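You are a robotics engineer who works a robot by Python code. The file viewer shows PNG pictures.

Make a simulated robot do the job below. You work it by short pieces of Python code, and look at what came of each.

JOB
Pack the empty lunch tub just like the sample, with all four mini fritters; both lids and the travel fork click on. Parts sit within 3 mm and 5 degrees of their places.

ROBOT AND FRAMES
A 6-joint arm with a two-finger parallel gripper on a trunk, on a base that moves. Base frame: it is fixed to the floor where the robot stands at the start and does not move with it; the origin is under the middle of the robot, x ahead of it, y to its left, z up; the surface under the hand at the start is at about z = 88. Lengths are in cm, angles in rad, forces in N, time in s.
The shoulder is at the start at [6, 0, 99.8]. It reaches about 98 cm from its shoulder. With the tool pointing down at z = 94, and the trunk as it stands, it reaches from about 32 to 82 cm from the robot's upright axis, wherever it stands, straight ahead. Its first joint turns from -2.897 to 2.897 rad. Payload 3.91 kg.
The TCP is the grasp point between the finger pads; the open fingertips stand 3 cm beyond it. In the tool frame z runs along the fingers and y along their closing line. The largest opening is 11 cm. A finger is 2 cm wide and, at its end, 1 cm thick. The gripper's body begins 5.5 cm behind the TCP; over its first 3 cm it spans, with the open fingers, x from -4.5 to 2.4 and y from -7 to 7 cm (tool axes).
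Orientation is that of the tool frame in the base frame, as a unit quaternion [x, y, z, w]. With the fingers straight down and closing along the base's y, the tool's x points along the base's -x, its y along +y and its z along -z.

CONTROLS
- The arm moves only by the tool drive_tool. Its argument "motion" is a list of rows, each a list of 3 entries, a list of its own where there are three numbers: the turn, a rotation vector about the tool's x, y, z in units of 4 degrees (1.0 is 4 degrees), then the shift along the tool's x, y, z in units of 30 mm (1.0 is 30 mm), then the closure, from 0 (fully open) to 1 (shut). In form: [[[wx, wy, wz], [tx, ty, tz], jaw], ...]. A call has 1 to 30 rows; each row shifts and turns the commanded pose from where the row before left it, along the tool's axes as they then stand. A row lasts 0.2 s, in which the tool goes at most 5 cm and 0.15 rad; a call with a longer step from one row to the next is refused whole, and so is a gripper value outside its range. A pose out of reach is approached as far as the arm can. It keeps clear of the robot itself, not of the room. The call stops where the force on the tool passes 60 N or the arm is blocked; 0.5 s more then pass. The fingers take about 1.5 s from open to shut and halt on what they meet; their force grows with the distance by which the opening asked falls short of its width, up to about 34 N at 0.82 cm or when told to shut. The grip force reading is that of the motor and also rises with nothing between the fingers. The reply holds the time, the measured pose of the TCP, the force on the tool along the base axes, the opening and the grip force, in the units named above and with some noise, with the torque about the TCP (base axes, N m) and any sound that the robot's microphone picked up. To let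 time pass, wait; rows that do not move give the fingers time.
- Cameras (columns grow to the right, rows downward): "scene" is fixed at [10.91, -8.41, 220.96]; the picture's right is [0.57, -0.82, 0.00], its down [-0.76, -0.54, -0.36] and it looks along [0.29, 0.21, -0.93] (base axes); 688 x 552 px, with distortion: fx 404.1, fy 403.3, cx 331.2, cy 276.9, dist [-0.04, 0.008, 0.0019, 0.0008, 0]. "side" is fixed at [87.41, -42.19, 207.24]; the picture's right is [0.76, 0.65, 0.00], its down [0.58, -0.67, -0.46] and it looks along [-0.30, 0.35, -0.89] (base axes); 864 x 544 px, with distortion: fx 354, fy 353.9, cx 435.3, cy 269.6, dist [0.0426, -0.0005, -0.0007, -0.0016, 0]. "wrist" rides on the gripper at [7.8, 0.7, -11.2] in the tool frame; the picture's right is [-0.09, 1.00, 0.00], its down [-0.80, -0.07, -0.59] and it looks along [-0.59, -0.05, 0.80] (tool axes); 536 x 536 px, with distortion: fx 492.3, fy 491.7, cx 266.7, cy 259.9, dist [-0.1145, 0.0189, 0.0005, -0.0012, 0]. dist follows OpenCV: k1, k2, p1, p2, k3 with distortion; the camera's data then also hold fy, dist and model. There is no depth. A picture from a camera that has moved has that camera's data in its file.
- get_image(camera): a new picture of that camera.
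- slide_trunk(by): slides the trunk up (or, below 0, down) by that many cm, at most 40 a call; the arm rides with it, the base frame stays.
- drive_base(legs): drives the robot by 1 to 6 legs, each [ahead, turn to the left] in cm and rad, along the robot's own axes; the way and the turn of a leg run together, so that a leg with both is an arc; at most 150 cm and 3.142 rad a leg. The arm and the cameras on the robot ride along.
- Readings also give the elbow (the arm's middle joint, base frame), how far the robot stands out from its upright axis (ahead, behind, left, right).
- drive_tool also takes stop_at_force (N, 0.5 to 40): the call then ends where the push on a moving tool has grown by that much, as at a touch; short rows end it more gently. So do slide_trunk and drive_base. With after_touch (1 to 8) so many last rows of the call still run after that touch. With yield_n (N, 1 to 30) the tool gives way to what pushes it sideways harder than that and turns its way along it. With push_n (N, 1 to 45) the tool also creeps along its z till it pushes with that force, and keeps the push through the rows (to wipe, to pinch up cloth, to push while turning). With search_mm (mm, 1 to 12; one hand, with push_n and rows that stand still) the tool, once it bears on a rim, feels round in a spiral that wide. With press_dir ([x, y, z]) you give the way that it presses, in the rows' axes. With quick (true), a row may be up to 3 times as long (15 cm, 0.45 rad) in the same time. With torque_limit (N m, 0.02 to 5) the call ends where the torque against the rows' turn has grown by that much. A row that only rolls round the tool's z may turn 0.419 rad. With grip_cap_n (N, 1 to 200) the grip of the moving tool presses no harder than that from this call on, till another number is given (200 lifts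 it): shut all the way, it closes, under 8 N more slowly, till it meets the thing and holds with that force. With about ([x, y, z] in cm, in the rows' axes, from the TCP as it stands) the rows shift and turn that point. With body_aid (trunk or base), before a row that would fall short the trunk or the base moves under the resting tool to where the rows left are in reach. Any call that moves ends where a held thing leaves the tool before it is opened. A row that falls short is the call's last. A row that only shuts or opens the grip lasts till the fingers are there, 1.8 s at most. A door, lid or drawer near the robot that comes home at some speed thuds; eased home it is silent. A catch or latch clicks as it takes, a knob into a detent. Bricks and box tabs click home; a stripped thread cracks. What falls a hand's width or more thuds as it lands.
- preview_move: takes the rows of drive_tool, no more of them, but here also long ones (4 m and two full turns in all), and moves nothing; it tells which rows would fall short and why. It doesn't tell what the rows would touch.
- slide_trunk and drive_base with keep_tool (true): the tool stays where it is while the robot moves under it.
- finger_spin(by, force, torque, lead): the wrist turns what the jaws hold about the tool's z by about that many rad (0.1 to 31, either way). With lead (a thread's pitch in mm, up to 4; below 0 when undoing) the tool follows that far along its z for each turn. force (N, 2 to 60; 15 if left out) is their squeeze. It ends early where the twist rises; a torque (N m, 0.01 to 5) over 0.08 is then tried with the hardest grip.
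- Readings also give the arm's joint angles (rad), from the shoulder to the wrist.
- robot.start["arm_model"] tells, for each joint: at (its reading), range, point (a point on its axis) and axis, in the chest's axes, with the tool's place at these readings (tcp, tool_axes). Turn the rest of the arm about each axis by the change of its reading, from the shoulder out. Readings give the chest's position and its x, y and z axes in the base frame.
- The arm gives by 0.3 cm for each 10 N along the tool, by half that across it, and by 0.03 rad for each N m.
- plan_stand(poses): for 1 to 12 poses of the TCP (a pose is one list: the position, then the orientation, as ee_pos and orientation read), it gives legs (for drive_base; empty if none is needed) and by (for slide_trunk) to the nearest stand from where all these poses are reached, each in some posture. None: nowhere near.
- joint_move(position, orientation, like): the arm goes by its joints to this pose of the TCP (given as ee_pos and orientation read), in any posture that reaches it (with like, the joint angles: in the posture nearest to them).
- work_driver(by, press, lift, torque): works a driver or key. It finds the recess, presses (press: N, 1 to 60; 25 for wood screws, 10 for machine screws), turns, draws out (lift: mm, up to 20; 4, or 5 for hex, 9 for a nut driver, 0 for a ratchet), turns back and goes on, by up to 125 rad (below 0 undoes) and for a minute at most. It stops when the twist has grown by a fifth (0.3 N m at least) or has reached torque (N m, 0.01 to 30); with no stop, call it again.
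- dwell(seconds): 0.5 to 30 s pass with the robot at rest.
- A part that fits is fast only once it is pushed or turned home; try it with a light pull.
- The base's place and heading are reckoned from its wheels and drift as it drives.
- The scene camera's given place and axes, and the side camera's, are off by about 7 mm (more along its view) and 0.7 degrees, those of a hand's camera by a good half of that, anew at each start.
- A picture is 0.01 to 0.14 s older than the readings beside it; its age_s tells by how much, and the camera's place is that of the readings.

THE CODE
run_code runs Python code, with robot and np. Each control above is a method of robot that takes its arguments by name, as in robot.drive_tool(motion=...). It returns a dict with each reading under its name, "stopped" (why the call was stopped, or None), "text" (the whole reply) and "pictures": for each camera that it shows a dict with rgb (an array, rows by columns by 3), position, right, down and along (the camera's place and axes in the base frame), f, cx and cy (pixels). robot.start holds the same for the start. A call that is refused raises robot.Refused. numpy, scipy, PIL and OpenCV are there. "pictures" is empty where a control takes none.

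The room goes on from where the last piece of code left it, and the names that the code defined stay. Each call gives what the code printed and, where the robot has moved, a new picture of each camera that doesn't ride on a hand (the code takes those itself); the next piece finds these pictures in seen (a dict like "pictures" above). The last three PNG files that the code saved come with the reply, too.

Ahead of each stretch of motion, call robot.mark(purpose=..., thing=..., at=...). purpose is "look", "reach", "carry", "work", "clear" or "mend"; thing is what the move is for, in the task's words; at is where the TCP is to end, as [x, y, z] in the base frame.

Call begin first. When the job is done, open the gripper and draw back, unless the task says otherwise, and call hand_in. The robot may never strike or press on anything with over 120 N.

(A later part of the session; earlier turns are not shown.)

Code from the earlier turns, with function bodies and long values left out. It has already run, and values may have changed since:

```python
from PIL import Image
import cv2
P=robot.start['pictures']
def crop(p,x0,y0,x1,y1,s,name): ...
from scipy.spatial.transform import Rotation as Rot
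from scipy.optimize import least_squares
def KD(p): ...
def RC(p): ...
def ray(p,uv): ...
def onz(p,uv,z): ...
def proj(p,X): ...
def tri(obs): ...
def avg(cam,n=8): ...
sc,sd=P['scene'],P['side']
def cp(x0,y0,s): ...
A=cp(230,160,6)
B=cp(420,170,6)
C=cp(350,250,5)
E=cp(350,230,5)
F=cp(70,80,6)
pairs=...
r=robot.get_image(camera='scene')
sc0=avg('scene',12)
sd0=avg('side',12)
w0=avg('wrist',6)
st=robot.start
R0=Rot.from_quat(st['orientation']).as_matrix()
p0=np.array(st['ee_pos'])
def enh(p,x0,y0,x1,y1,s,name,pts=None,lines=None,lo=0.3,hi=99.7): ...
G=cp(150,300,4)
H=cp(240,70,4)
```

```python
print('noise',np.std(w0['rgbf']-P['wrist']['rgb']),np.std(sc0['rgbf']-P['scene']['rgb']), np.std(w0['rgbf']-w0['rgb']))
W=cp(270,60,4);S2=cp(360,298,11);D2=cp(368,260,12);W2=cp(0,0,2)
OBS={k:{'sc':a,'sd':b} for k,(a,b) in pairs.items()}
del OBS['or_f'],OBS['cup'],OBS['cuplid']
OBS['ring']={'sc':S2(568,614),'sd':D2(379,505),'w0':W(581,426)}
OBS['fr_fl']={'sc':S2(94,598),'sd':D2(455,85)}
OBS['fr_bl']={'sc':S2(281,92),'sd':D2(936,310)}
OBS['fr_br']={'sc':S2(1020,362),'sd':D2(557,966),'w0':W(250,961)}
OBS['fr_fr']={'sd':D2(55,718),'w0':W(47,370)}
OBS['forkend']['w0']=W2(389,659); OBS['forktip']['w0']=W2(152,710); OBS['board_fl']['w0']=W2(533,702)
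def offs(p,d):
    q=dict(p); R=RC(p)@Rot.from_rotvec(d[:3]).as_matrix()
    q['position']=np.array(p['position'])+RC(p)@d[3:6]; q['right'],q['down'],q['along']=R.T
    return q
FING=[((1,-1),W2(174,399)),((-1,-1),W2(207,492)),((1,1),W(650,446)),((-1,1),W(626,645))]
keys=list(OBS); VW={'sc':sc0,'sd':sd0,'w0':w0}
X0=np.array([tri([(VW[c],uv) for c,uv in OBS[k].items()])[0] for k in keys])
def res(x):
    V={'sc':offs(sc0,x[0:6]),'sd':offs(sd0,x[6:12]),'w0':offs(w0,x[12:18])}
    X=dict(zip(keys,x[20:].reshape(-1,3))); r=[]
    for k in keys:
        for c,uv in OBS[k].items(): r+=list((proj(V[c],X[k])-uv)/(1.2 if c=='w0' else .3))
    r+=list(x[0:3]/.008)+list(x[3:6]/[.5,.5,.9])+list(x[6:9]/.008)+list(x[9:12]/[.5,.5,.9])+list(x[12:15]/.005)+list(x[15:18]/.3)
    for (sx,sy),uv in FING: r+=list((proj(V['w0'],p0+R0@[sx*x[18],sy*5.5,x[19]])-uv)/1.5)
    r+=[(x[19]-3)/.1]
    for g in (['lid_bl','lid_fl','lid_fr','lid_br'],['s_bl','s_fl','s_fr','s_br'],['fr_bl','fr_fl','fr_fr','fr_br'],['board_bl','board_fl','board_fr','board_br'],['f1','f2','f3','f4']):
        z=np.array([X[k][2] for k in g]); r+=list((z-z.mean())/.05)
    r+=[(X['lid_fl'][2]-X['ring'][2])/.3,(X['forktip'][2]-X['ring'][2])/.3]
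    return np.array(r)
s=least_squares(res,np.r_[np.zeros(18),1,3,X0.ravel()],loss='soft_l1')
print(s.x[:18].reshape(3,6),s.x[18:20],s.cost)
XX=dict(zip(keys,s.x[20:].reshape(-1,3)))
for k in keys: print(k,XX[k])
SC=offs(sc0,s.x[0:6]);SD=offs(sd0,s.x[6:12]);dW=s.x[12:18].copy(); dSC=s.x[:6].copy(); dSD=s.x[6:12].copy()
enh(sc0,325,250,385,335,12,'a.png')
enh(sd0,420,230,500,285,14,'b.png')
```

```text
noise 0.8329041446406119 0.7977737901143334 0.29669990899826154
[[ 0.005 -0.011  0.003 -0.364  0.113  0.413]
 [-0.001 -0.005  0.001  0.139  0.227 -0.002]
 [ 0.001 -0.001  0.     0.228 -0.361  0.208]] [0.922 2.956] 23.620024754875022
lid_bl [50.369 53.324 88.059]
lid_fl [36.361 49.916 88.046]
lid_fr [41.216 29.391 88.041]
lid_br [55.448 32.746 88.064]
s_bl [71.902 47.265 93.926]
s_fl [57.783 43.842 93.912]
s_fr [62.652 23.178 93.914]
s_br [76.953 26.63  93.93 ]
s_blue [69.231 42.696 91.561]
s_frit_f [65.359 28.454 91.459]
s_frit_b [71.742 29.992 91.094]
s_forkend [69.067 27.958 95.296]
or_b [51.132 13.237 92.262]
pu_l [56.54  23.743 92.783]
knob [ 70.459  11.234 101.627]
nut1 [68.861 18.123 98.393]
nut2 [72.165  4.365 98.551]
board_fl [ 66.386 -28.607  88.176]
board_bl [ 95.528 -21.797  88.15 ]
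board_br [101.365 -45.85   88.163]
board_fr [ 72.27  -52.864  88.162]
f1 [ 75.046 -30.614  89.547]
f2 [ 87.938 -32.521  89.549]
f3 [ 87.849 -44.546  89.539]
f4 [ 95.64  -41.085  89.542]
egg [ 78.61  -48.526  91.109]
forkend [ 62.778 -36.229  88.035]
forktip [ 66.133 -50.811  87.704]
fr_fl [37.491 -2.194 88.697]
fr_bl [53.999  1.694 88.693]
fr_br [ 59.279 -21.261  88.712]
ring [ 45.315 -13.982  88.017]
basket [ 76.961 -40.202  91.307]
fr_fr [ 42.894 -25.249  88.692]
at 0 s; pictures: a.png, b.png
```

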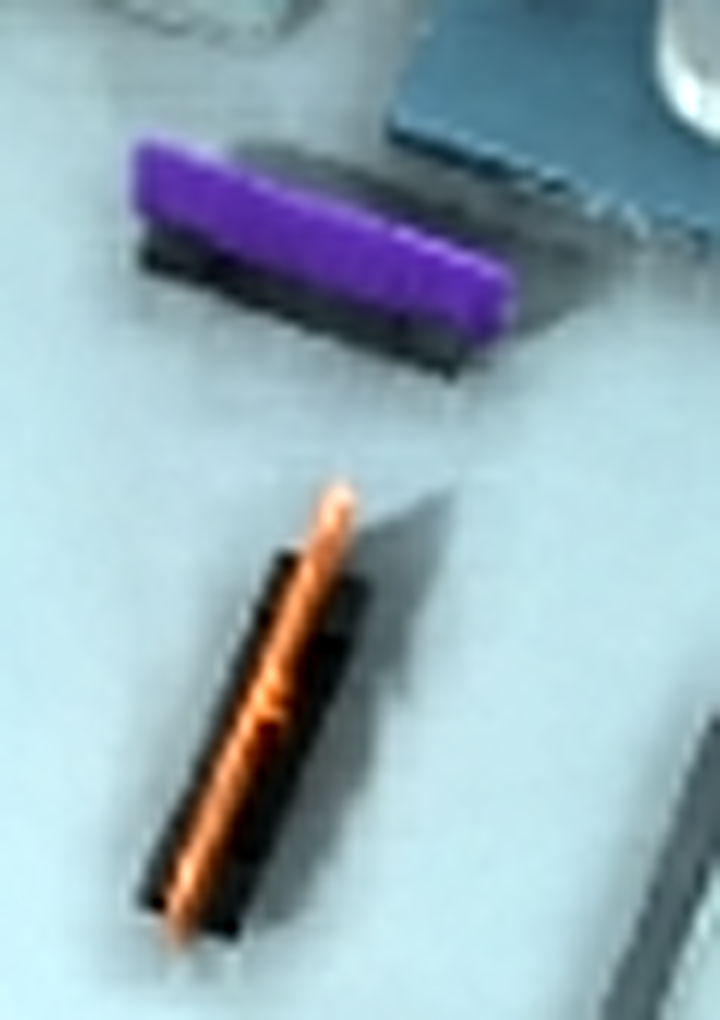

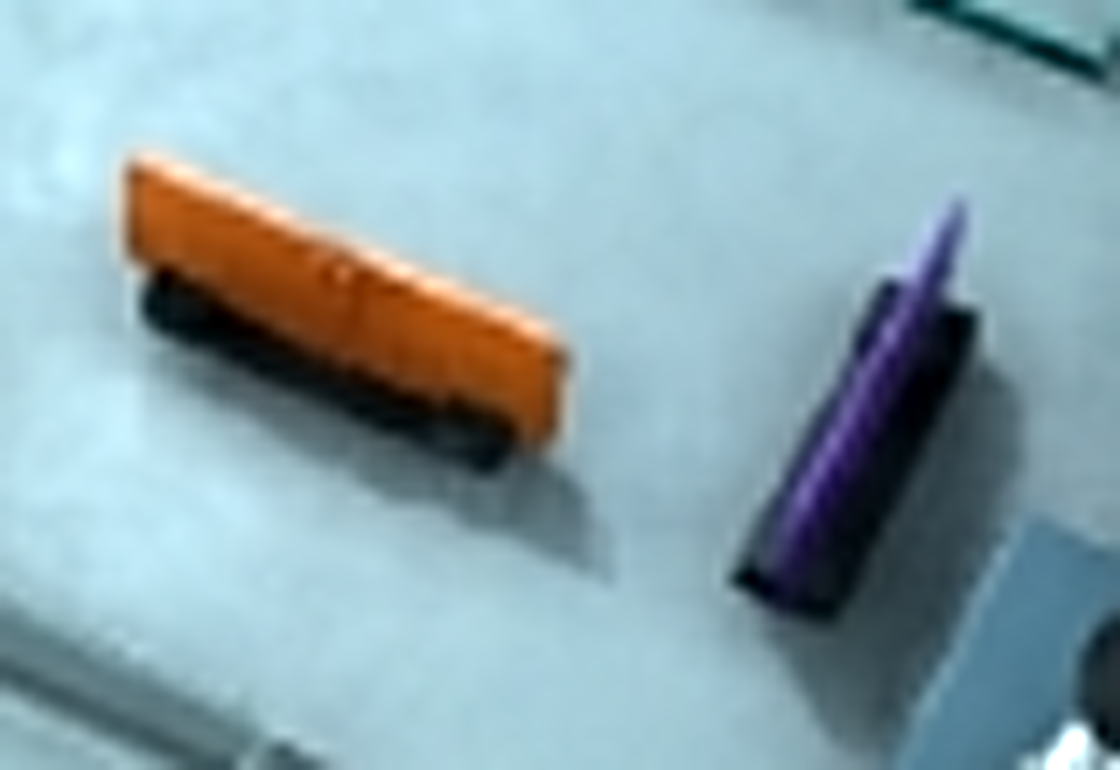

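```python
from scipy.spatial.transform import Slerp
from scipy.interpolate import PchipInterpolator
DOWN=np.diag([-1.,1,-1])
def Ry(deg): return Rot.from_euler('z',deg,degrees=True).as_matrix()@DOWN
class S: pass
S.last=robot.start; S.p=p0.copy(); S.R=R0.copy(); S.open=11.
def meas(r=None):
    r=r or S.last; return np.array(r['ee_pos'],float),Rot.from_quat(r['orientation']).as_matrix()
def sync(): S.p,S.R=meas()
def show(r):
    p,R=meas(r); e=Rot.from_matrix(R@DOWN).as_euler('ZYX',degrees=True)
    print('t',r['clock'],'p',p,'ypr',e.round(2),'F',r['ft_force'],'T',r['torque'],'open',r['opening'],'gf',r['grasp_force'],'stop',r['stopped'],'| err',(p-S.p).round(2))
    for k in r:
        if k not in robot.start and k!='pictures': print('   ',k,r[k])
def jaw(o): return float(np.clip(1-o/11.,0,1))
def rows_from(poses,p=None,R=None):
    p=S.p if p is None else p; R=S.R if R is None else R; rows=[]
    for q,Q,o in poses:
        rows.append([(Rot.from_matrix(R.T@Q).as_rotvec()/np.radians(4)).tolist(),(R.T@(q-p)/3).tolist(),jaw(o)]); p,R=q,Q
    return rows
def plan(pts,R=None,o=None,v=3.5,w=.11,rs=(0,1),os=(0,1),blend=3.,nmin=2):
    pts=np.array([S.p]+[np.array(q,float) for q in pts]); R=S.R if R is None else R; o=S.open if o is None else o
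    L=[pts[0]]
    for i in range(1,len(pts)-1):
        a,b,c=pts[i-1:i+2]; la,lc=np.linalg.norm(a-b),np.linalg.norm(c-b); ra=min(blend,la/2);rc=min(blend,lc/2)
        A_=b+(a-b)/la*ra;C_=b+(c-b)/lc*rc
        L+=[(1-t)**2*A_+2*t*(1-t)*b+t*t*C_ for t in np.linspace(0,1,9)]
    L=np.array(L+[pts[-1]]); d=np.r_[0,np.cumsum(np.linalg.norm(np.diff(L,axis=0),axis=1)+1e-9)]
    rv=Rot.from_matrix(S.R.T@R).as_rotvec(); ang=np.linalg.norm(rv)
    f=np.linspace(0,1,400); ss=lambda x,a:(lambda t:t*t*(3-2*t))(np.clip((x-a[0])/(a[1]-a[0]),0,1)) if a!=(0,1) else x
    fr=ss(f,rs); cost=np.r_[0,np.cumsum(np.maximum(np.diff(f)*d[-1]/v,np.diff(fr)*ang/w)+1e-9)]
    n=max(nmin,int(np.ceil(cost[-1]+1.5)))
    sp=np.minimum(1,np.minimum((np.arange(n)+.7)/2.2,(n-np.arange(n)-.3)/2.2)); u=np.cumsum(sp)/sp.sum()
    ff=np.interp(u*cost[-1],cost,f); out=[]
    for x in ff:
        q=np.array([np.interp(x*d[-1],d,L[:,j]) for j in range(3)])
        out.append((q,S.R@Rot.from_rotvec(rv*ss(x,rs)).as_matrix(),o if x>=os[0] else S.open))
    return out
def run(poses,quiet=False,**kw):
    for i in range(0,len(poses),30):
        ch=poses[i:i+30]; r=robot.drive_tool(motion=rows_from(ch),**kw); S.last=r
        S.p,S.R,S.open=ch[-1][0].copy(),ch[-1][1].copy(),ch[-1][2]
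        if not quiet: show(r)
        if r['stopped'] or 'push_n' in kw or 'yield_n' in kw: sync(); break
    return r
def go(pts,R=None,o=None,kw={},**k): return run(plan(pts,R,o,**k),**kw)
def prev(pts,R=None,o=None,**k): print(robot.preview_move(motion=rows_from(plan(pts,R,o,**k)))['text'])
WV={}
def shot(name,n=4):
    p=avg('wrist',n); p['tp'],p['tR']=meas(); p['cp'],p['cR']=S.p.copy(),S.R.copy(); p['open']=S.last['opening']; WV[name]=p; return p
w0['tp'],w0['tR']=p0,R0; w0['cp'],w0['cR']=p0,R0; w0['open']=11.; WV['w0']=w0
S.p=np.array([34.21,-25.94,115.36]); S.R=Ry(0)
robot.mark(purpose='reach',thing='orange divider',at=[44.5,11.6,93])
r=go([[42,-13.5,112]],Ry(13.4))
print(r['text'])
p=shot('w1'); print(p['tR'].T@(p['position']-p['tp']),p['age_s']); print(p['tR'].T@RC(p))
enh(p,0,0,536,400,2.5,'a.png')
```

```text
t 1.7 p [ 42.   -13.44 112.11] ypr [13.21  0.21  0.14] F [-0.4, 0.7, 0.3] T [0.01, -0.02, -0.02] open 11.01 gf 0.0 stop None | err [0.   0.06 0.11]
    joints allow a turn about the tool's z of [3.491, -2.269]
clock: 1.7
ee_pos: [42.0, -13.44, 112.11]
orientation: [-0.115, 0.993, 0.001, -0.002]
ft_force: [-0.4, 0.7, 0.3]
torque: [0.01, -0.02, -0.02]
opening: 11.01
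grasp_force: 0.0
joint angles: [0.358, -0.045, 0.0, 1.918, 0.0, 1.271, -0.588]
elbow: [7.9, -0.69, 139.9]
joints allow a turn about the tool's z of: [3.491, -2.269]
trunk travel left (down, up): [-42.3, 18.7]
robot x, y, heading: [-0.18, 0.33, 0.001]
stands out: [47.0, 26.0, 26.3, 26.3]
chest position: [-0.07, 0.03, 99.92]
chest axes: [[1.0, 0.0001, 0.0], [-0.0001, 1.0, 0.0], [0.0, 0.0, 1.0]]
[  8.1     0.748 -11.018] 0.029
[[-0.087 -0.799 -0.595]
 [ 0.996 -0.07  -0.053]
 [ 0.001 -0.598  0.802]]
at 2 s; pictures: scene, side, a.png
```

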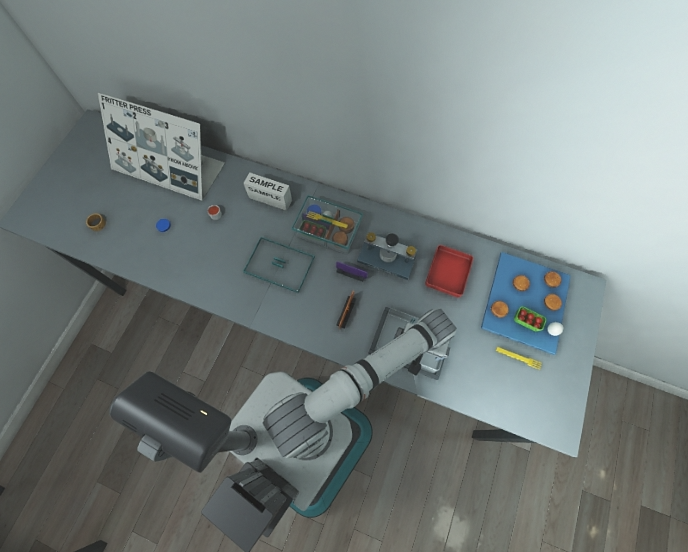

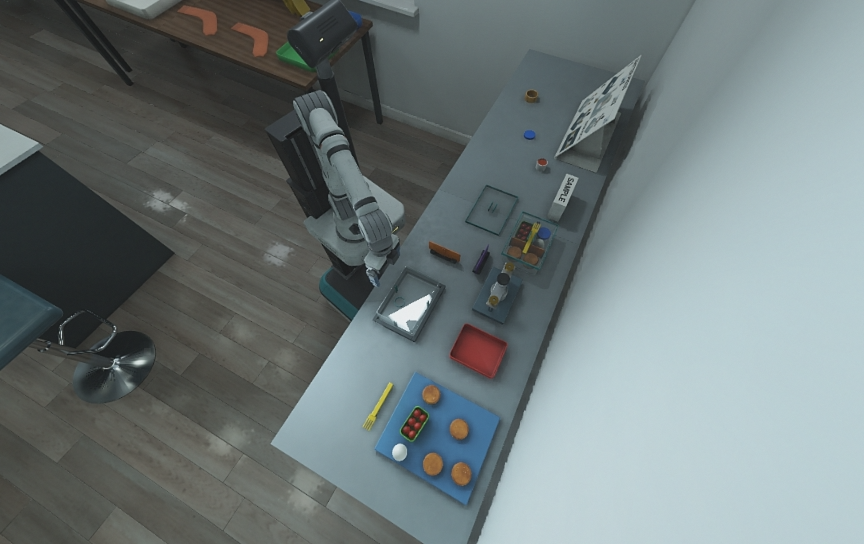

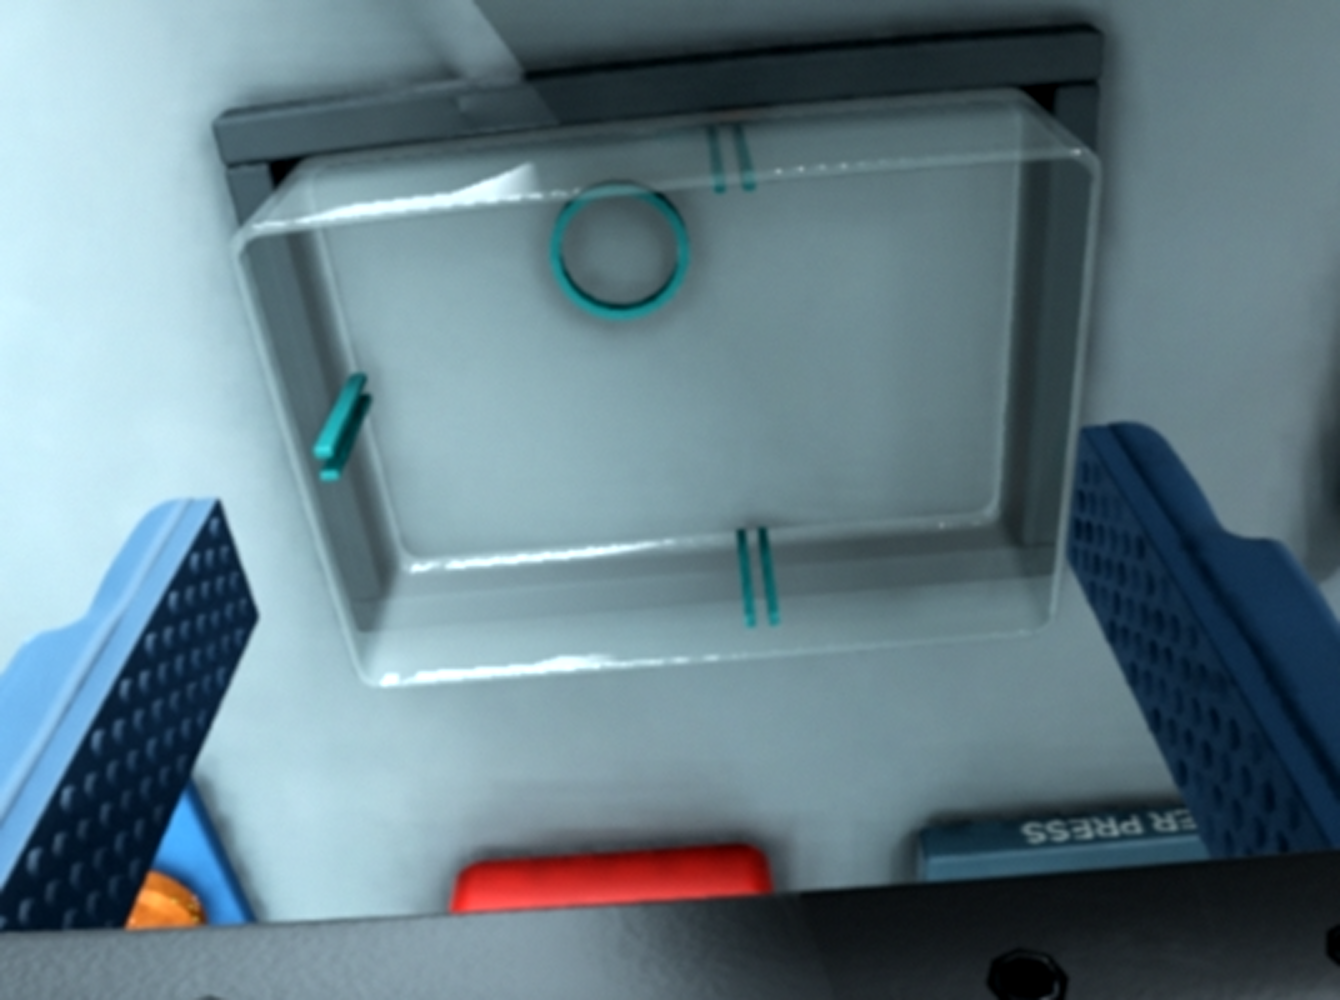

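```python
AM=robot.start['arm_model']
def fk(q):
    T=np.eye(4)
    for a,pt,ax,qq in zip(AM['at'],AM['point'],AM['axis'],q):
        ax=np.array(ax)
        if np.linalg.norm(ax)<.5: continue
        R=Rot.from_rotvec(ax/np.linalg.norm(ax)*(qq-a)).as_matrix(); M=np.eye(4);M[:3,:3]=R;M[:3,3]=pt-R@pt; T=T@M
    return T[:3,:3]@AM['tcp']+T[:3,3],T[:3,:3]@np.array(AM['tool_axes']).T
ypr=lambda R:Rot.from_matrix(R@DOWN).as_euler('ZYX',degrees=True)
for r,p in((robot.start,w0),(S.last,WV['w1'])):
    q,R=fk(r['joint angles']); q=q+[0,0,99.78]
    print('fk',q,ypr(R),'meas',meas(r)[0],ypr(meas(r)[1]),'mount',R.T@(p['position']-q)); print(R.T@RC(p))
print([robot.get_image(camera='wrist')['pictures']['wrist']['position'] for i in range(3)])
```

```text
fk [ 34.168 -25.935 115.39 ] [0.    0.015 0.009] meas [ 34.22 -25.96 115.34] [0.115 0.    0.   ] mount [  7.891   0.697 -11.158]
[[-0.088 -0.801 -0.592]
 [ 0.996 -0.071 -0.052]
 [-0.001 -0.594  0.804]]
fk [ 41.934 -13.45  112.021] [13.178  0.112  0.07 ] meas [ 42.   -13.44 112.11] [13.212  0.215  0.14 ] mount [  8.014   0.725 -11.122]
[[-0.087 -0.8   -0.594]
 [ 0.996 -0.07  -0.051]
 [-0.    -0.596  0.803]]
[array([ 33.99, -14.58, 123.16]), array([ 33.99, -14.58, 123.16]), array([ 33.99, -14.58, 123.16])]
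at 2 s; pictures: none, as the robot has not moved
```

```python
def shot(name,n=4):
    p=avg('wrist',n); p['tp'],p['tR']=meas(); p['cp'],p['cR']=S.p.copy(),S.R.copy(); p['open']=S.last['opening']; p['q']=S.last['joint angles']; p['r']=S.last; WV[name]=p
    print(name,'mount',p['tR'].T@(p['position']-p['tp']),'cam ypr',ypr(RC(p)@RM0.T))
    return p
RM0=Ry(0).T@RC(w0)
w0['q']=robot.start['joint angles'];WV['w1']['q']=S.last['joint angles']
r=go([[41.5,1.5,108]],Ry(13.4))
p=shot('w2'); print(fk(p['q'])[0]+[0,0,99.78],ypr(fk(p['q'])[1]))
enh(p,0,0,536,400,2.5,'a.png')
```

```text
t 3.3 p [ 41.63   1.8  108.11] ypr [13.21  0.11  0.01] F [-0.8, 0.1, 0.4] T [0.0, 0.0, -0.01] open 11.01 gf 0.1 stop None | err [0.13 0.3  0.11]
    joints allow a turn about the tool's z of [3.142, -2.793]
w2 mount [  8.173   0.725 -11.164] cam ypr [13.178 -0.048  0.031]
[ 41.554   1.737 108.007] [13.235 -0.039 -0.011]
at 3 s; pictures: scene, side, a.png
```

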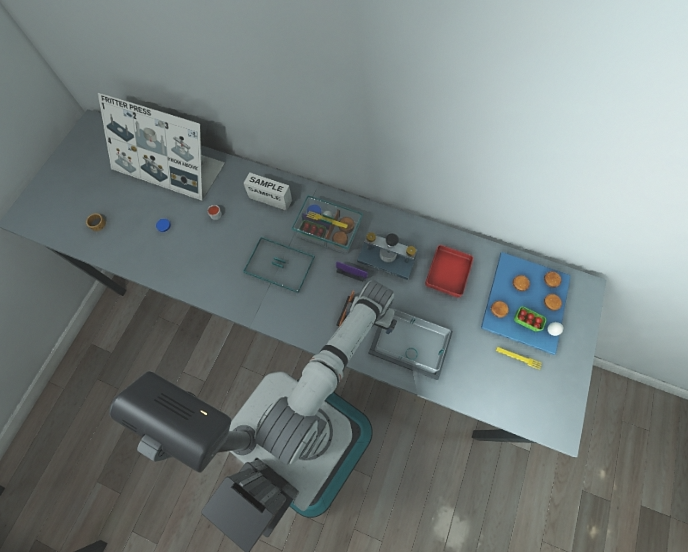

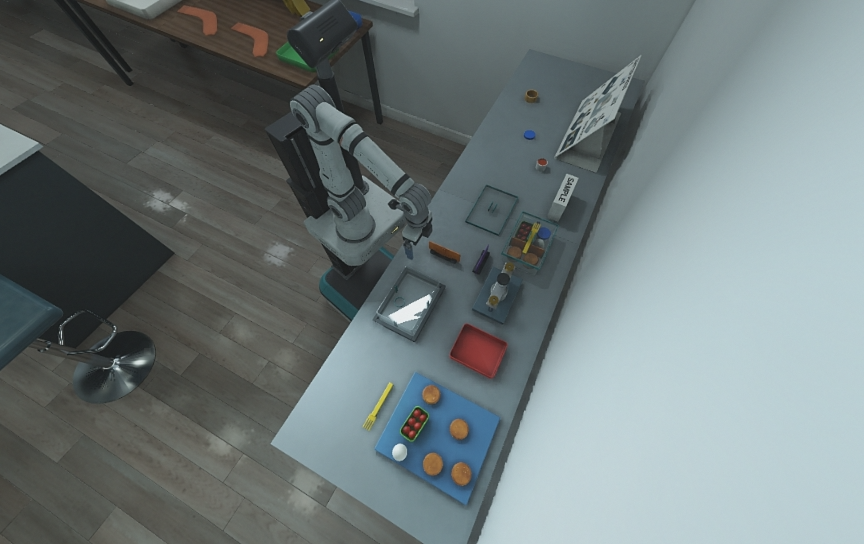

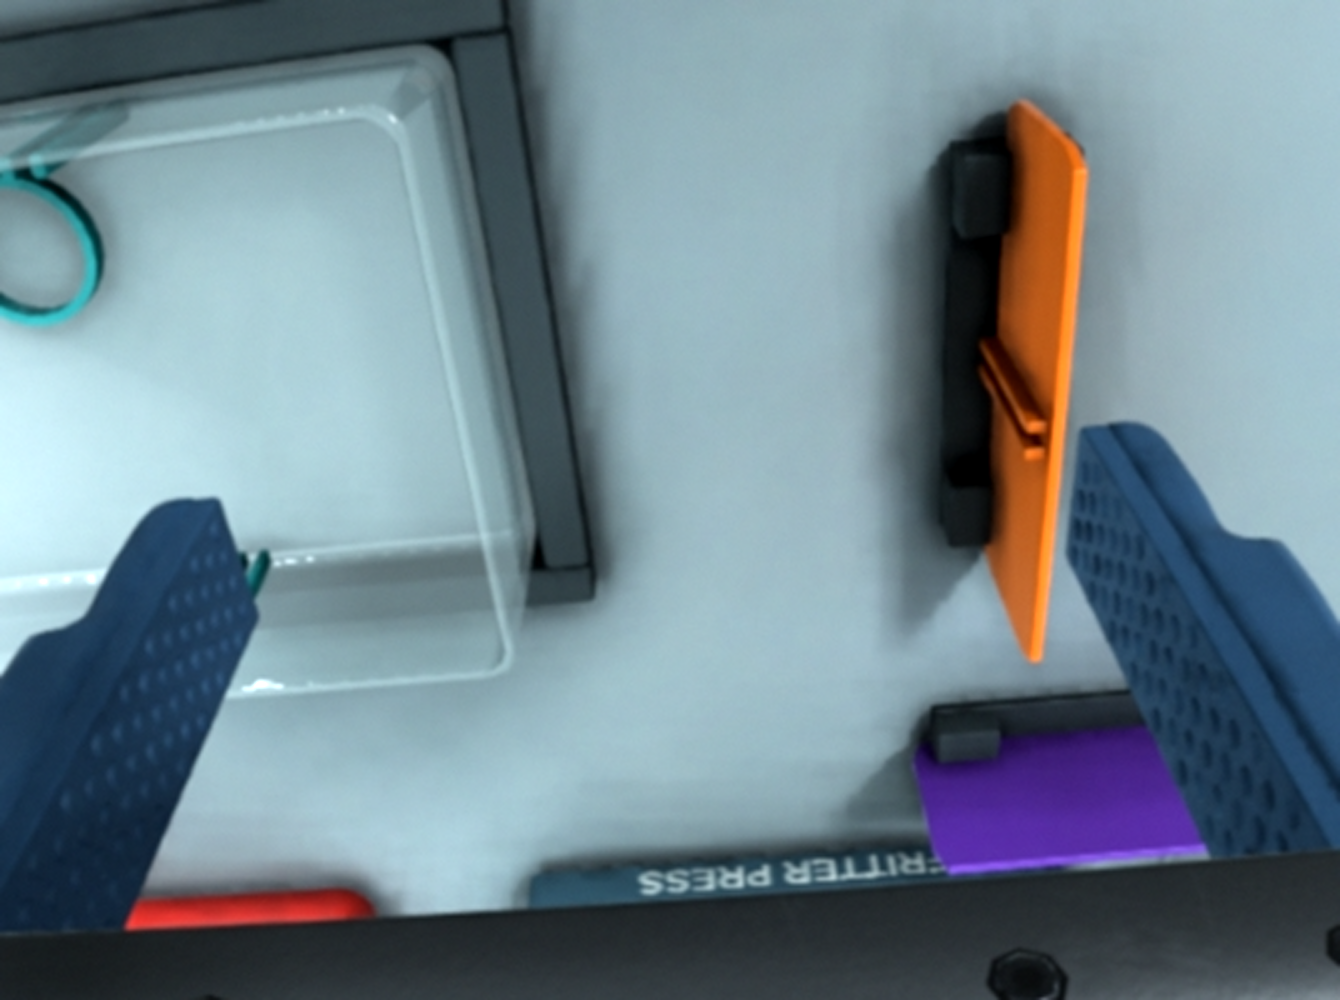

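```python
def tiles(items,name,cols=4,h=20,s=8,marks=None):
    # items: (view,(u,v)) ; tile spans u-h..u+h ; returns converter
    T=[];org=[]
    for i,(p,uv) in enumerate(items):
        if isinstance(p,str): p=WV[p]
        H_,W_=p['rgb'].shape[:2]
        x0=int(np.clip(round(uv[0])-h,0,W_-2*h));y0=int(np.clip(round(uv[1])-h,0,H_-2*h))
        a=enh(p,x0,y0,x0+2*h,y0+2*h,s,None); a[:1]=255;a[:,:1]=255; T.append(a);org.append((x0,y0))
    while len(T)%cols: T.append(T[0]*0)
    Image.fromarray(np.vstack([np.hstack(T[i:i+cols]) for i in range(0,len(T),cols)])).save(name)
    n=2*h*s
    def conv(x,y):
        i=int(y//n)*cols+int(x//n); return (org[i][0]+(x%n+.5)/s-.5,org[i][1]+(y%n+.5)/s-.5)
    return conv
Q=cp(0,0,2.5)
T1=tiles([('w1',Q(730,160)),('w1',Q(757,600)),('w1',Q(330,455)),('w1',Q(230,135)),
('w1',Q(1085,60)),('w1',Q(752,540)),('w1',Q(358,395)),('w1',Q(925,845)),
('w2',Q(490,40)),('w2',Q(580,580)),('w2',Q(30,160)),('w2',Q(540,880)),
('w2',Q(1050,135)),('w2',Q(1035,440)),('w2',Q(1030,640)),('w2',Q(990,360))],'a.png')
```

```text
at 3 s; pictures: a.png
```

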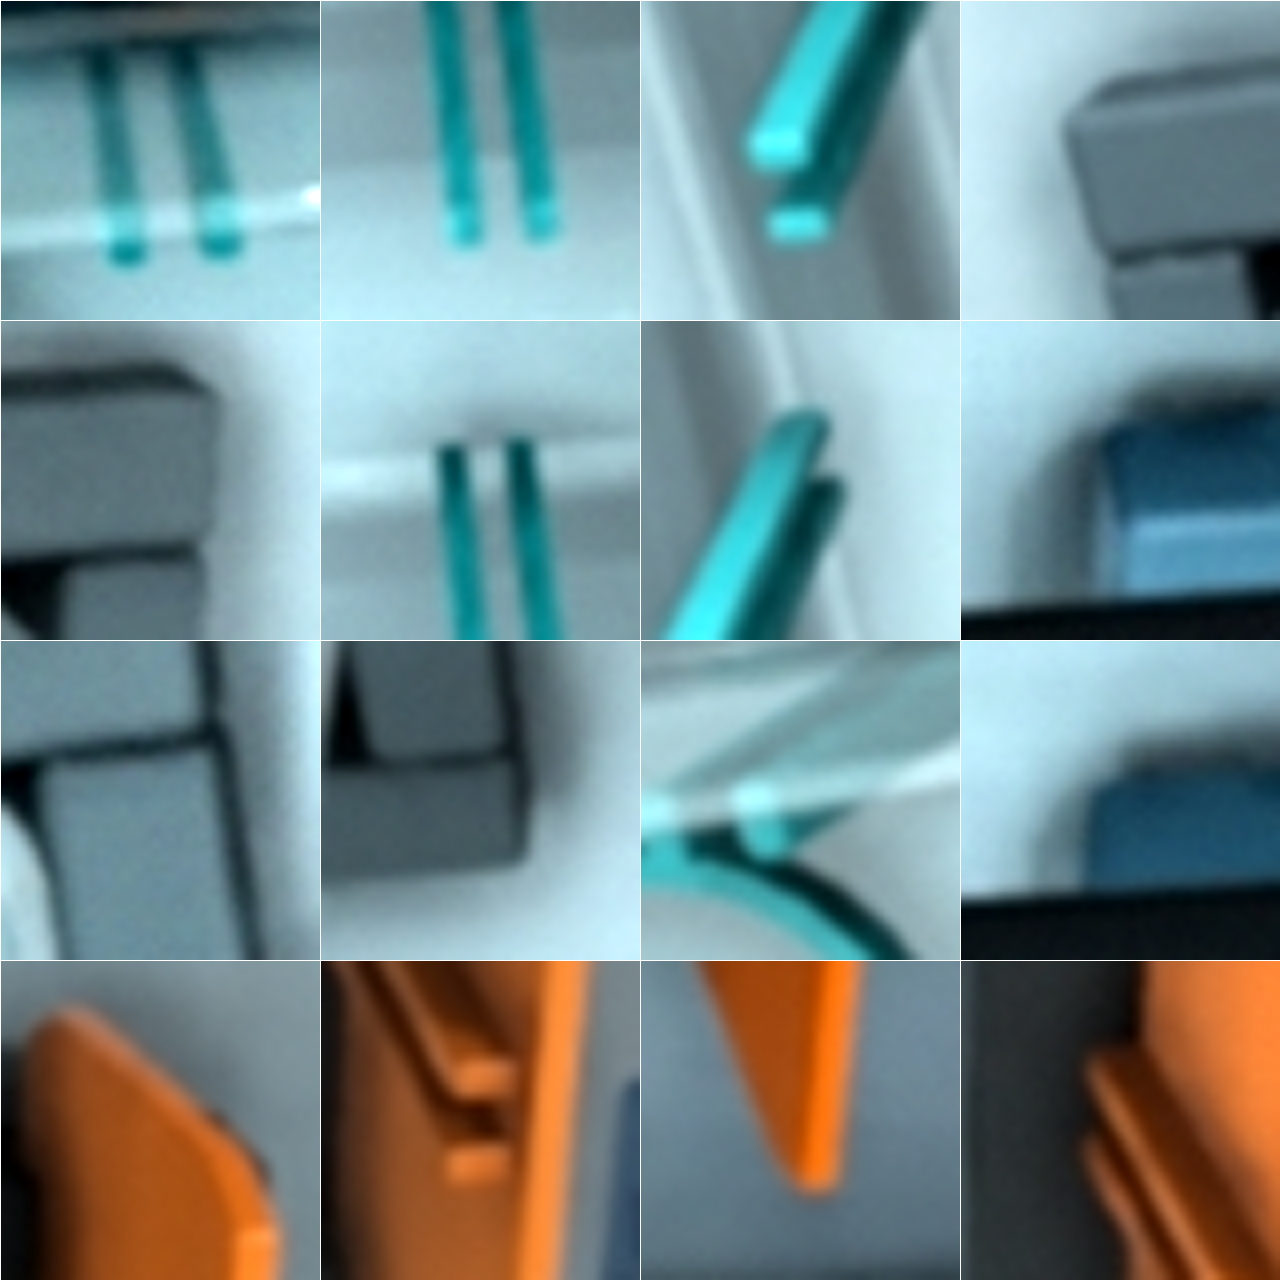

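```python
def ringc(p,uv,r,z=88.1):
    a=p['rgbf']; m=((a[...,1]-a[...,0])/(a[...,1]+1)); yy,xx=np.mgrid[:a.shape[0],:a.shape[1]]
    d=np.hypot(xx-uv[0],yy-uv[1]); sel=(d<r*1.2)&(d>r*.6)&(m>.3)
    q=offs(p,dW); X=onz(q,np.c_[xx[sel],yy[sel]],z)[:,:2]
    f=least_squares(lambda c:np.hypot(*(X-c[:2]).T)-c[2],np.r_[X.mean(0),1.7],loss='soft_l1',f_scale=.1)
    print('ring',f.x,sel.sum()); return tuple(proj(q,[*f.x[:2],z]))
OBS['ring']['w0']=ringc(w0,W(581,426),21); OBS['ring']['w1']=ringc(WV['w1'],Q(620,251),27)
OBS['ribF1']={'w0':W(765,351),'w1':T1(126,236),'w2':T1(658,830)}
OBS['ribF2']={'w0':W(802,340),'w1':T1(220,229),'w2':T1(761,820)}
OBS['ribE1']={'w0':W(262,770),'w1':T1(779,147)}
OBS['ribE2']={'w0':W(268,792),'w1':T1(799,225)}
OBS['fr_fr']['w1']=T1(1065,120); OBS['fr_fl']['w1']=T1(219,388)
OBS['jFRo']={'w0':W(68,428),'w1':T1(1106,262)}
OBS['jFRi']={'w0':W(122,408),'w1':T1(1240,247)}
OBS['jFLo']={'w1':T1(207,550),'w2':T1(214,740)}
OBS['jFLi']={'w1':T1(62,560),'w2':T1(38,760)}
OBS['fr_bl']['w2']=T1(517,860)
OBS['pressbase']={'w1':T1(1103,427),'w2':T1(1118,774),'sc':E(292,247),'sd':B(314,840)}
OBS['or_b']={'sc':cp(325,250,12)(344,484),'sd':cp(420,230,14)(570,342),'w2':T1(817,1192)}
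OBS['or_f']={'sd':cp(420,230,14)(127,152),'w2':T1(258,1228)}
OBS['or_rib']={'sd':cp(420,230,14)(338,268),'w2':T1(480,1120),'sc':cp(325,250,12)(282,705)}
ZG=[['lid_bl','lid_fl','lid_fr','lid_br'],['s_bl','s_fl','s_fr','s_br'],['fr_bl','fr_fl','fr_fr','fr_br','jFRo','jFRi','jFLo','jFLi'],['board_bl','board_fl','board_fr','board_br'],['f1','f2','f3','f4'],['ribF1','ribF2','ribE1','ribE2'],['or_b','or_f']]
MP0=np.array([7.94,.72,-11.2])
def camat(tp,tR,d,p=w0):
    q=dict(p); R=tR@RM0; q['position']=tp+tR@MP0+R@d[3:6]; q['right'],q['down'],q['along']=(R@Rot.from_rotvec(d[:3]).as_matrix()).T; return q
def tpose(p,src):
    if src=='meas': return p['tp'],RC(p)@RM0.T
    if src=='fk': a,b=fk(p['q']); return a+[0,0,99.78],b
    if src=='cam': R=RC(p)@RM0.T; return p['position']-R@MP0,R
from scipy.sparse import lil_matrix
def BA(src,sp=.05,sr=.001,verbose=True):
    global XX,SC,SD,dW,CV,TP
    keys=[k for k in OBS if len(OBS[k])>1]; wv=[c for c in WV if any(c in OBS[k] for k in keys)]; nw=len(wv)
    base={c:tpose(WV[c],src) for c in wv}
    def cams(x):
        V={'sc':offs(sc0,x[0:6]),'sd':offs(sd0,x[6:12])};T={}
        for i,c in enumerate(wv):
            e=x[20+6*i:26+6*i]; T[c]=(base[c][0]+e[3:],Rot.from_rotvec(e[:3]).as_matrix()@base[c][1]); V[c]=camat(*T[c],x[12:18],WV[c])
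        return V,T
    x0=np.r_[dSC,dSD,dW,.92,3,np.zeros(6*nw)]; V,_=cams(x0)
    X0=np.array([tri([(V[c],uv) for c,uv in OBS[k].items()])[0] for k in keys])
    idx={c:([i for i,k in enumerate(keys) if c in OBS[k]],np.array([OBS[k][c] for k in keys if c in OBS[k]])) for c in V}
    def res(x):
        V,_=cams(x); XA=x[20+6*nw:].reshape(-1,3); X=dict(zip(keys,XA)); r=[]
        for c,(ii,uv) in idx.items(): r.append(((proj(V[c],XA[ii])-uv)/(.35 if c in('sc','sd') else .5)).ravel())
        r.append(x[:18]/[.008,.008,.008,.5,.5,.9,.008,.008,.008,.5,.5,.9,.005,.005,.005,.3,.3,.4])
        cm=camat(np.zeros(3),np.eye(3),x[12:18])
        for (sx,sy),uv in FING: r.append((proj(cm,[sx*x[18],sy*5.5,x[19]])-uv)/1.)
        r.append([(x[19]-3)/.05]); r.append(x[20:20+6*nw]/np.tile([sr]*3+[sp]*3,nw))
        for g in ZG:
            z=np.array([X[k][2] for k in g if k in X]); r.append((z-z.mean())/.04)
        return np.concatenate(r)
    s=least_squares(res,np.r_[x0,X0.ravel()],loss='soft_l1',x_scale='jac',max_nfev=40); x=s.x
    CV,TP=cams(x); XX=dict(zip(keys,x[20+6*nw:].reshape(-1,3))); SC,SD=CV['sc'],CV['sd']; dW=x[12:18].copy()
    print(src,'cost',s.cost,'dW',dW,x[18:20],'mount',camat(np.zeros(3),np.eye(3),dW)['position']); print(x[20:20+6*nw].reshape(-1,6)*[57.3,57.3,57.3,1,1,1])
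    if verbose:
        for k in keys:
            if verbose is True or k in verbose: print(k,XX[k],{c:(proj(CV[c],XX[k])-uv).round(1).tolist() for c,uv in OBS[k].items()})
BA('cam',verbose=['ring']);BA('meas',verbose=['ring']);BA('fk',verbose=[k for k in OBS if any(c[0]=='w' for c in OBS[k])])
```

```text
ring [ 45.275 -14.028   1.824] 272
ring [ 45.303 -14.097   1.828] 661
cam cost 40.974037293059055 dW [-0.003  0.006  0.005  0.086 -0.427  0.225] [0.924 2.991] mount [  8.142   0.824 -10.766]
[[-0.001  0.019 -0.022 -0.009 -0.004  0.008]
 [ 0.021 -0.004  0.029  0.009  0.007  0.005]
 [ 0.001 -0.019 -0.014 -0.001 -0.005 -0.01 ]]
ring [ 45.249 -13.904  88.411] {'sc': [0.1, -0.0], 'sd': [0.1, -0.2], 'w0': [-0.1, -0.0], 'w1': [0.0, 0.0]}
meas cost 42.42269433748347 dW [-0.007  0.006  0.007  0.098 -0.489  0.222] [0.927 2.992] mount [  8.192   0.84  -10.731]
[[ 0.007 -0.003 -0.027  0.025 -0.001  0.032]
 [ 0.013  0.01   0.023 -0.003  0.001 -0.025]
 [ 0.002 -0.016 -0.017 -0.023 -0.003 -0.003]]
ring [ 45.47  -13.878  88.376] {'sc': [0.1, -0.0], 'sd': [0.2, -0.2], 'w0': [-0.1, -0.0], 'w1': [-0.0, -0.0]}
fk cost 41.95455296662506 dW [-0.005  0.003  0.006  0.14  -0.461  0.225] [0.926 2.991] mount [  8.164   0.881 -10.745]
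[[ 0.003  0.011 -0.028  0.007 -0.006  0.011]
 [ 0.012 -0.006  0.036  0.02   0.003 -0.004]
 [ 0.005 -0.013 -0.025 -0.031  0.001 -0.004]]
or_b [50.998 13.035 93.669] {'sc': [0.1, -0.1], 'sd': [-0.7, 0.0], 'w2': [0.1, 0.1]}
board_fl [ 66.384 -28.519  88.583] {'sc': [0.1, -0.3], 'sd': [-0.1, 0.2], 'w0': [0.1, -0.4]}
forkend [ 62.775 -36.042  88.181] {'sc': [-0.5, -0.1], 'sd': [0.2, -0.1], 'w0': [-0.4, 0.0]}
forktip [ 66.131 -50.686  87.718] {'sc': [-0.5, -0.1], 'sd': [-0.4, 0.2], 'w0': [0.0, 0.1]}
fr_fl [37.403 -2.282 88.926] {'sc': [0.1, 0.4], 'sd': [-0.1, -0.1], 'w1': [0.1, 0.1]}
fr_bl [53.836  1.573 88.923] {'sc': [0.3, 0.4], 'sd': [-0.4, -0.1], 'w2': [0.2, 0.2]}
fr_br [ 59.305 -21.204  88.94 ] {'sc': [-0.1, 0.6], 'sd': [0.3, 0.8], 'w0': [0.1, -0.0]}
ring [ 45.302 -13.945  88.436] {'sc': [0.1, -0.1], 'sd': [0.2, -0.2], 'w0': [-0.1, -0.0], 'w1': [-0.0, -0.0]}
fr_fr [ 42.908 -25.132  88.923] {'sd': [-0.0, -0.2], 'w0': [0.0, 0.5], 'w1': [0.0, -0.2]}
ribF1 [ 41.764 -11.885  93.   ] {'w0': [0.2, 0.5], 'w1': [-0.5, -0.4], 'w2': [0.3, 0.0]}
ribF2 [ 41.629 -11.188  92.987] {'w0': [0.3, 0.8], 'w1': [-0.3, -0.2], 'w2': [0.1, -0.2]}
ribE1 [ 50.29 -21.33  93.  ] {'w0': [-0.1, -1.0], 'w1': [-0.0, 0.4]}
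ribE2 [ 50.995 -21.184  92.988] {'w0': [0.2, 0.1], 'w1': [-0.2, -0.1]}
jFRo [ 44.106 -24.821  88.944] {'w0': [-0.4, -1.0], 'w1': [0.2, 0.5]}
jFRi [ 43.833 -23.672  88.938] {'w0': [-0.3, -0.1], 'w1': [0.2, 0.1]}
jFLo [38.651 -1.972 88.921] {'w1': [0.2, 0.2], 'w2': [-0.2, -0.1]}
jFLi [38.935 -3.18  88.933] {'w1': [-0.1, 0.1], 'w2': [0.1, -0.1]}
pressbase [67.162  0.855 87.539] {'w1': [0.6, -0.4], 'w2': [-0.9, 0.3], 'sc': [-1.0, 0.0], 'sd': [0.2, 0.7]}
or_f [38.701 10.085 93.685] {'sd': [0.7, 0.3], 'w2': [-0.0, -0.1]}
or_rib [44.913 11.103 93.406] {'sd': [-0.1, -0.1], 'w2': [-0.1, -0.0], 'sc': [-0.3, -0.7]}
at 3 s; pictures: none, as the robot has not moved
```

```python
print('rib B',onz(CV['w1'],T1(465,226),93.),onz(CV['w1'],T1(541,221),93.))
robot.mark(purpose='reach',thing='orange divider',at=[42.9,11.1,94])
sync()
r=go([[42.9,11.1,102]],Ry(13.45),o=4.5)
p=shot('w3'); print(fk(p['q'])[0]+[0,0,99.78],ypr(fk(p['q'])[1]))
enh(p,0,0,536,400,2.5,'a.png')
```

```text
rib B [54.274 -8.871 93.   ] [54.124 -8.182 93.   ]
t 4.9 p [ 42.79  10.67 101.86] ypr [13.44 -0.23 -0.03] F [-0.1, 0.9, 0.3] T [-0.03, 0.01, 0.04] open 4.52 gf 0.0 stop None | err [-0.11 -0.43 -0.14]
    joints allow a turn about the tool's z of [2.967, -2.967]
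w3 mount [  8.03    0.67  -11.072] cam ypr [13.403 -0.359 -0.123]
[ 42.744  10.718 101.843] [13.464 -0.269  0.009]
at 5 s; pictures: scene, side, a.png
```

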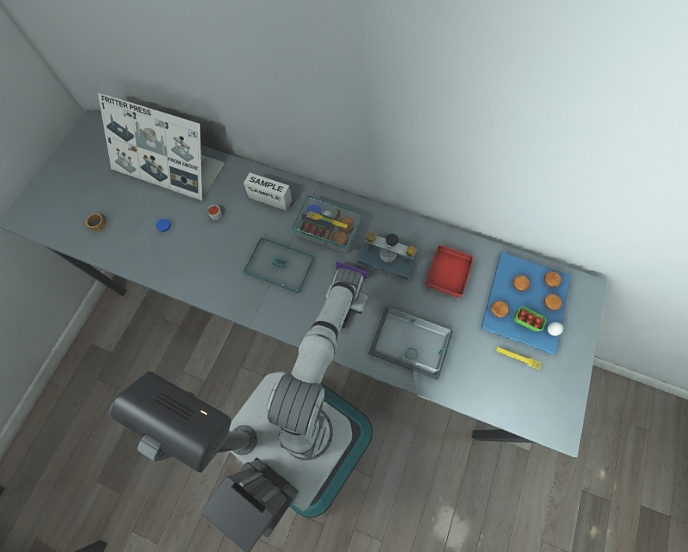

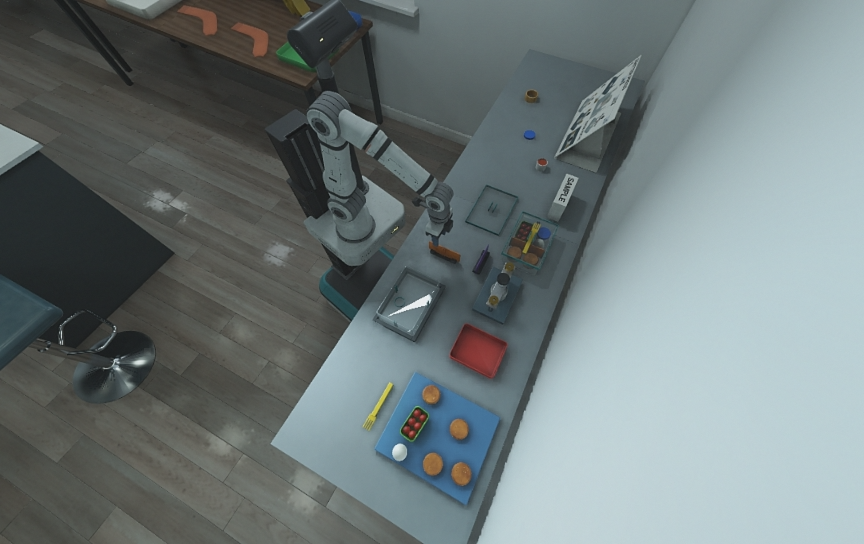

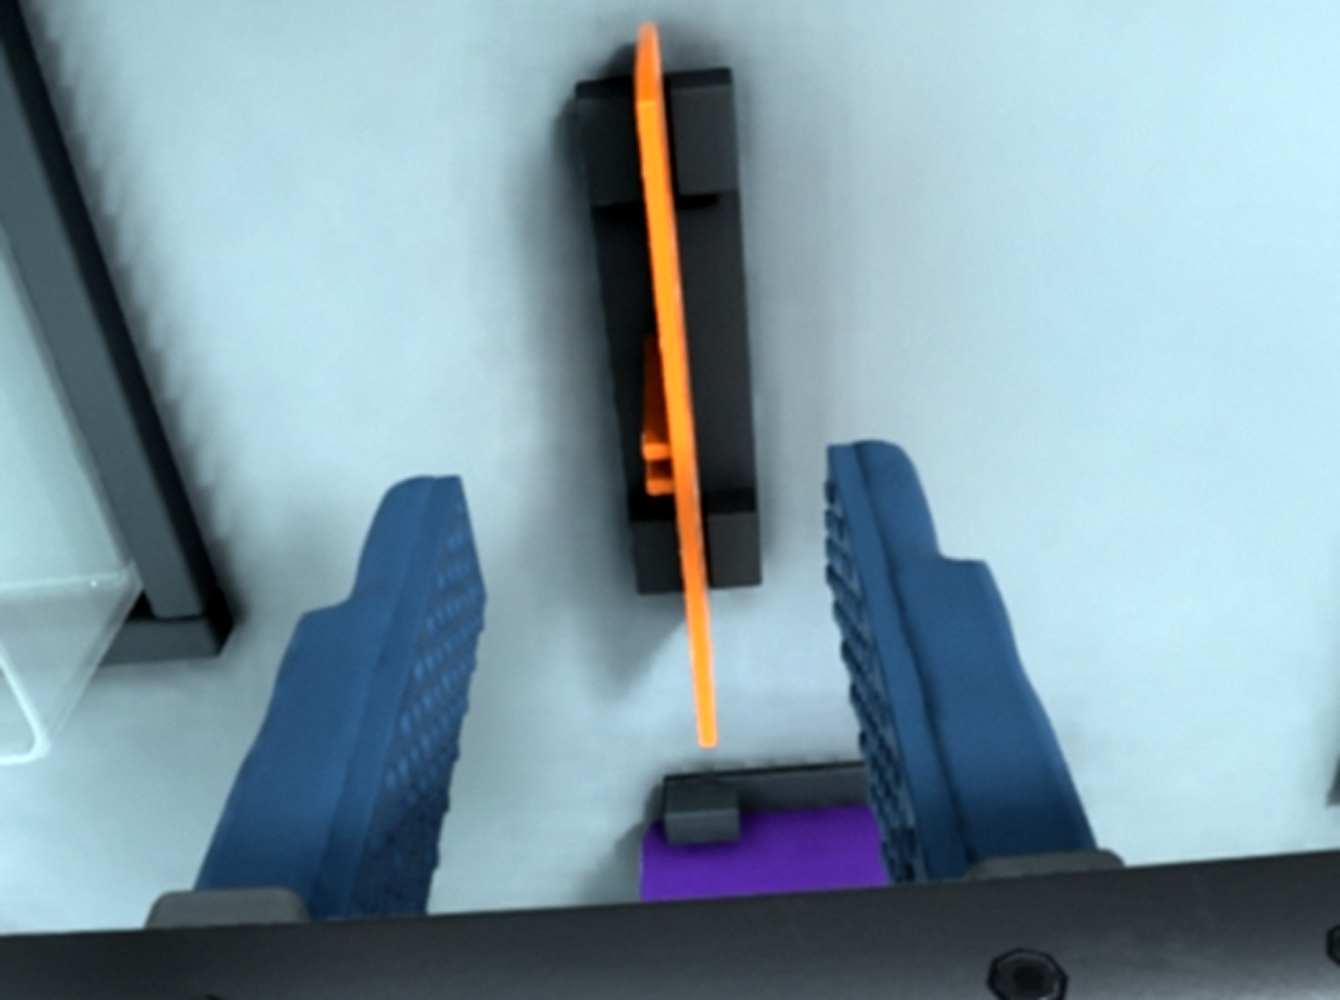

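```python
w2=WV['w2']; Rm=w2['cR']@w2['tR'].T
S.p=w2['cp']+Rm@(S.p-w2['tp']); S.R=Rm@S.R; print('cmd',S.p,ypr(S.R)); WV['w3']['cp'],WV['w3']['cR']=S.p.copy(),S.R.copy()
T2=tiles([('w3',Q(648,65)),('w3',Q(660,465)),('w3',Q(700,755)),('w3',Q(200,630)),
('w3',Q(450,490)),('w3',Q(480,590)),('w3',Q(835,460)),('w3',Q(700,815)),
('w2',Q(965,735)),('w3',Q(590,100)),('w2',Q(975,170)),('w3',Q(650,350))],'a.png')
```

```text
cmd [ 42.752  10.806 101.895] [13.638 -0.114 -0.014]
at 5 s; pictures: a.png
```

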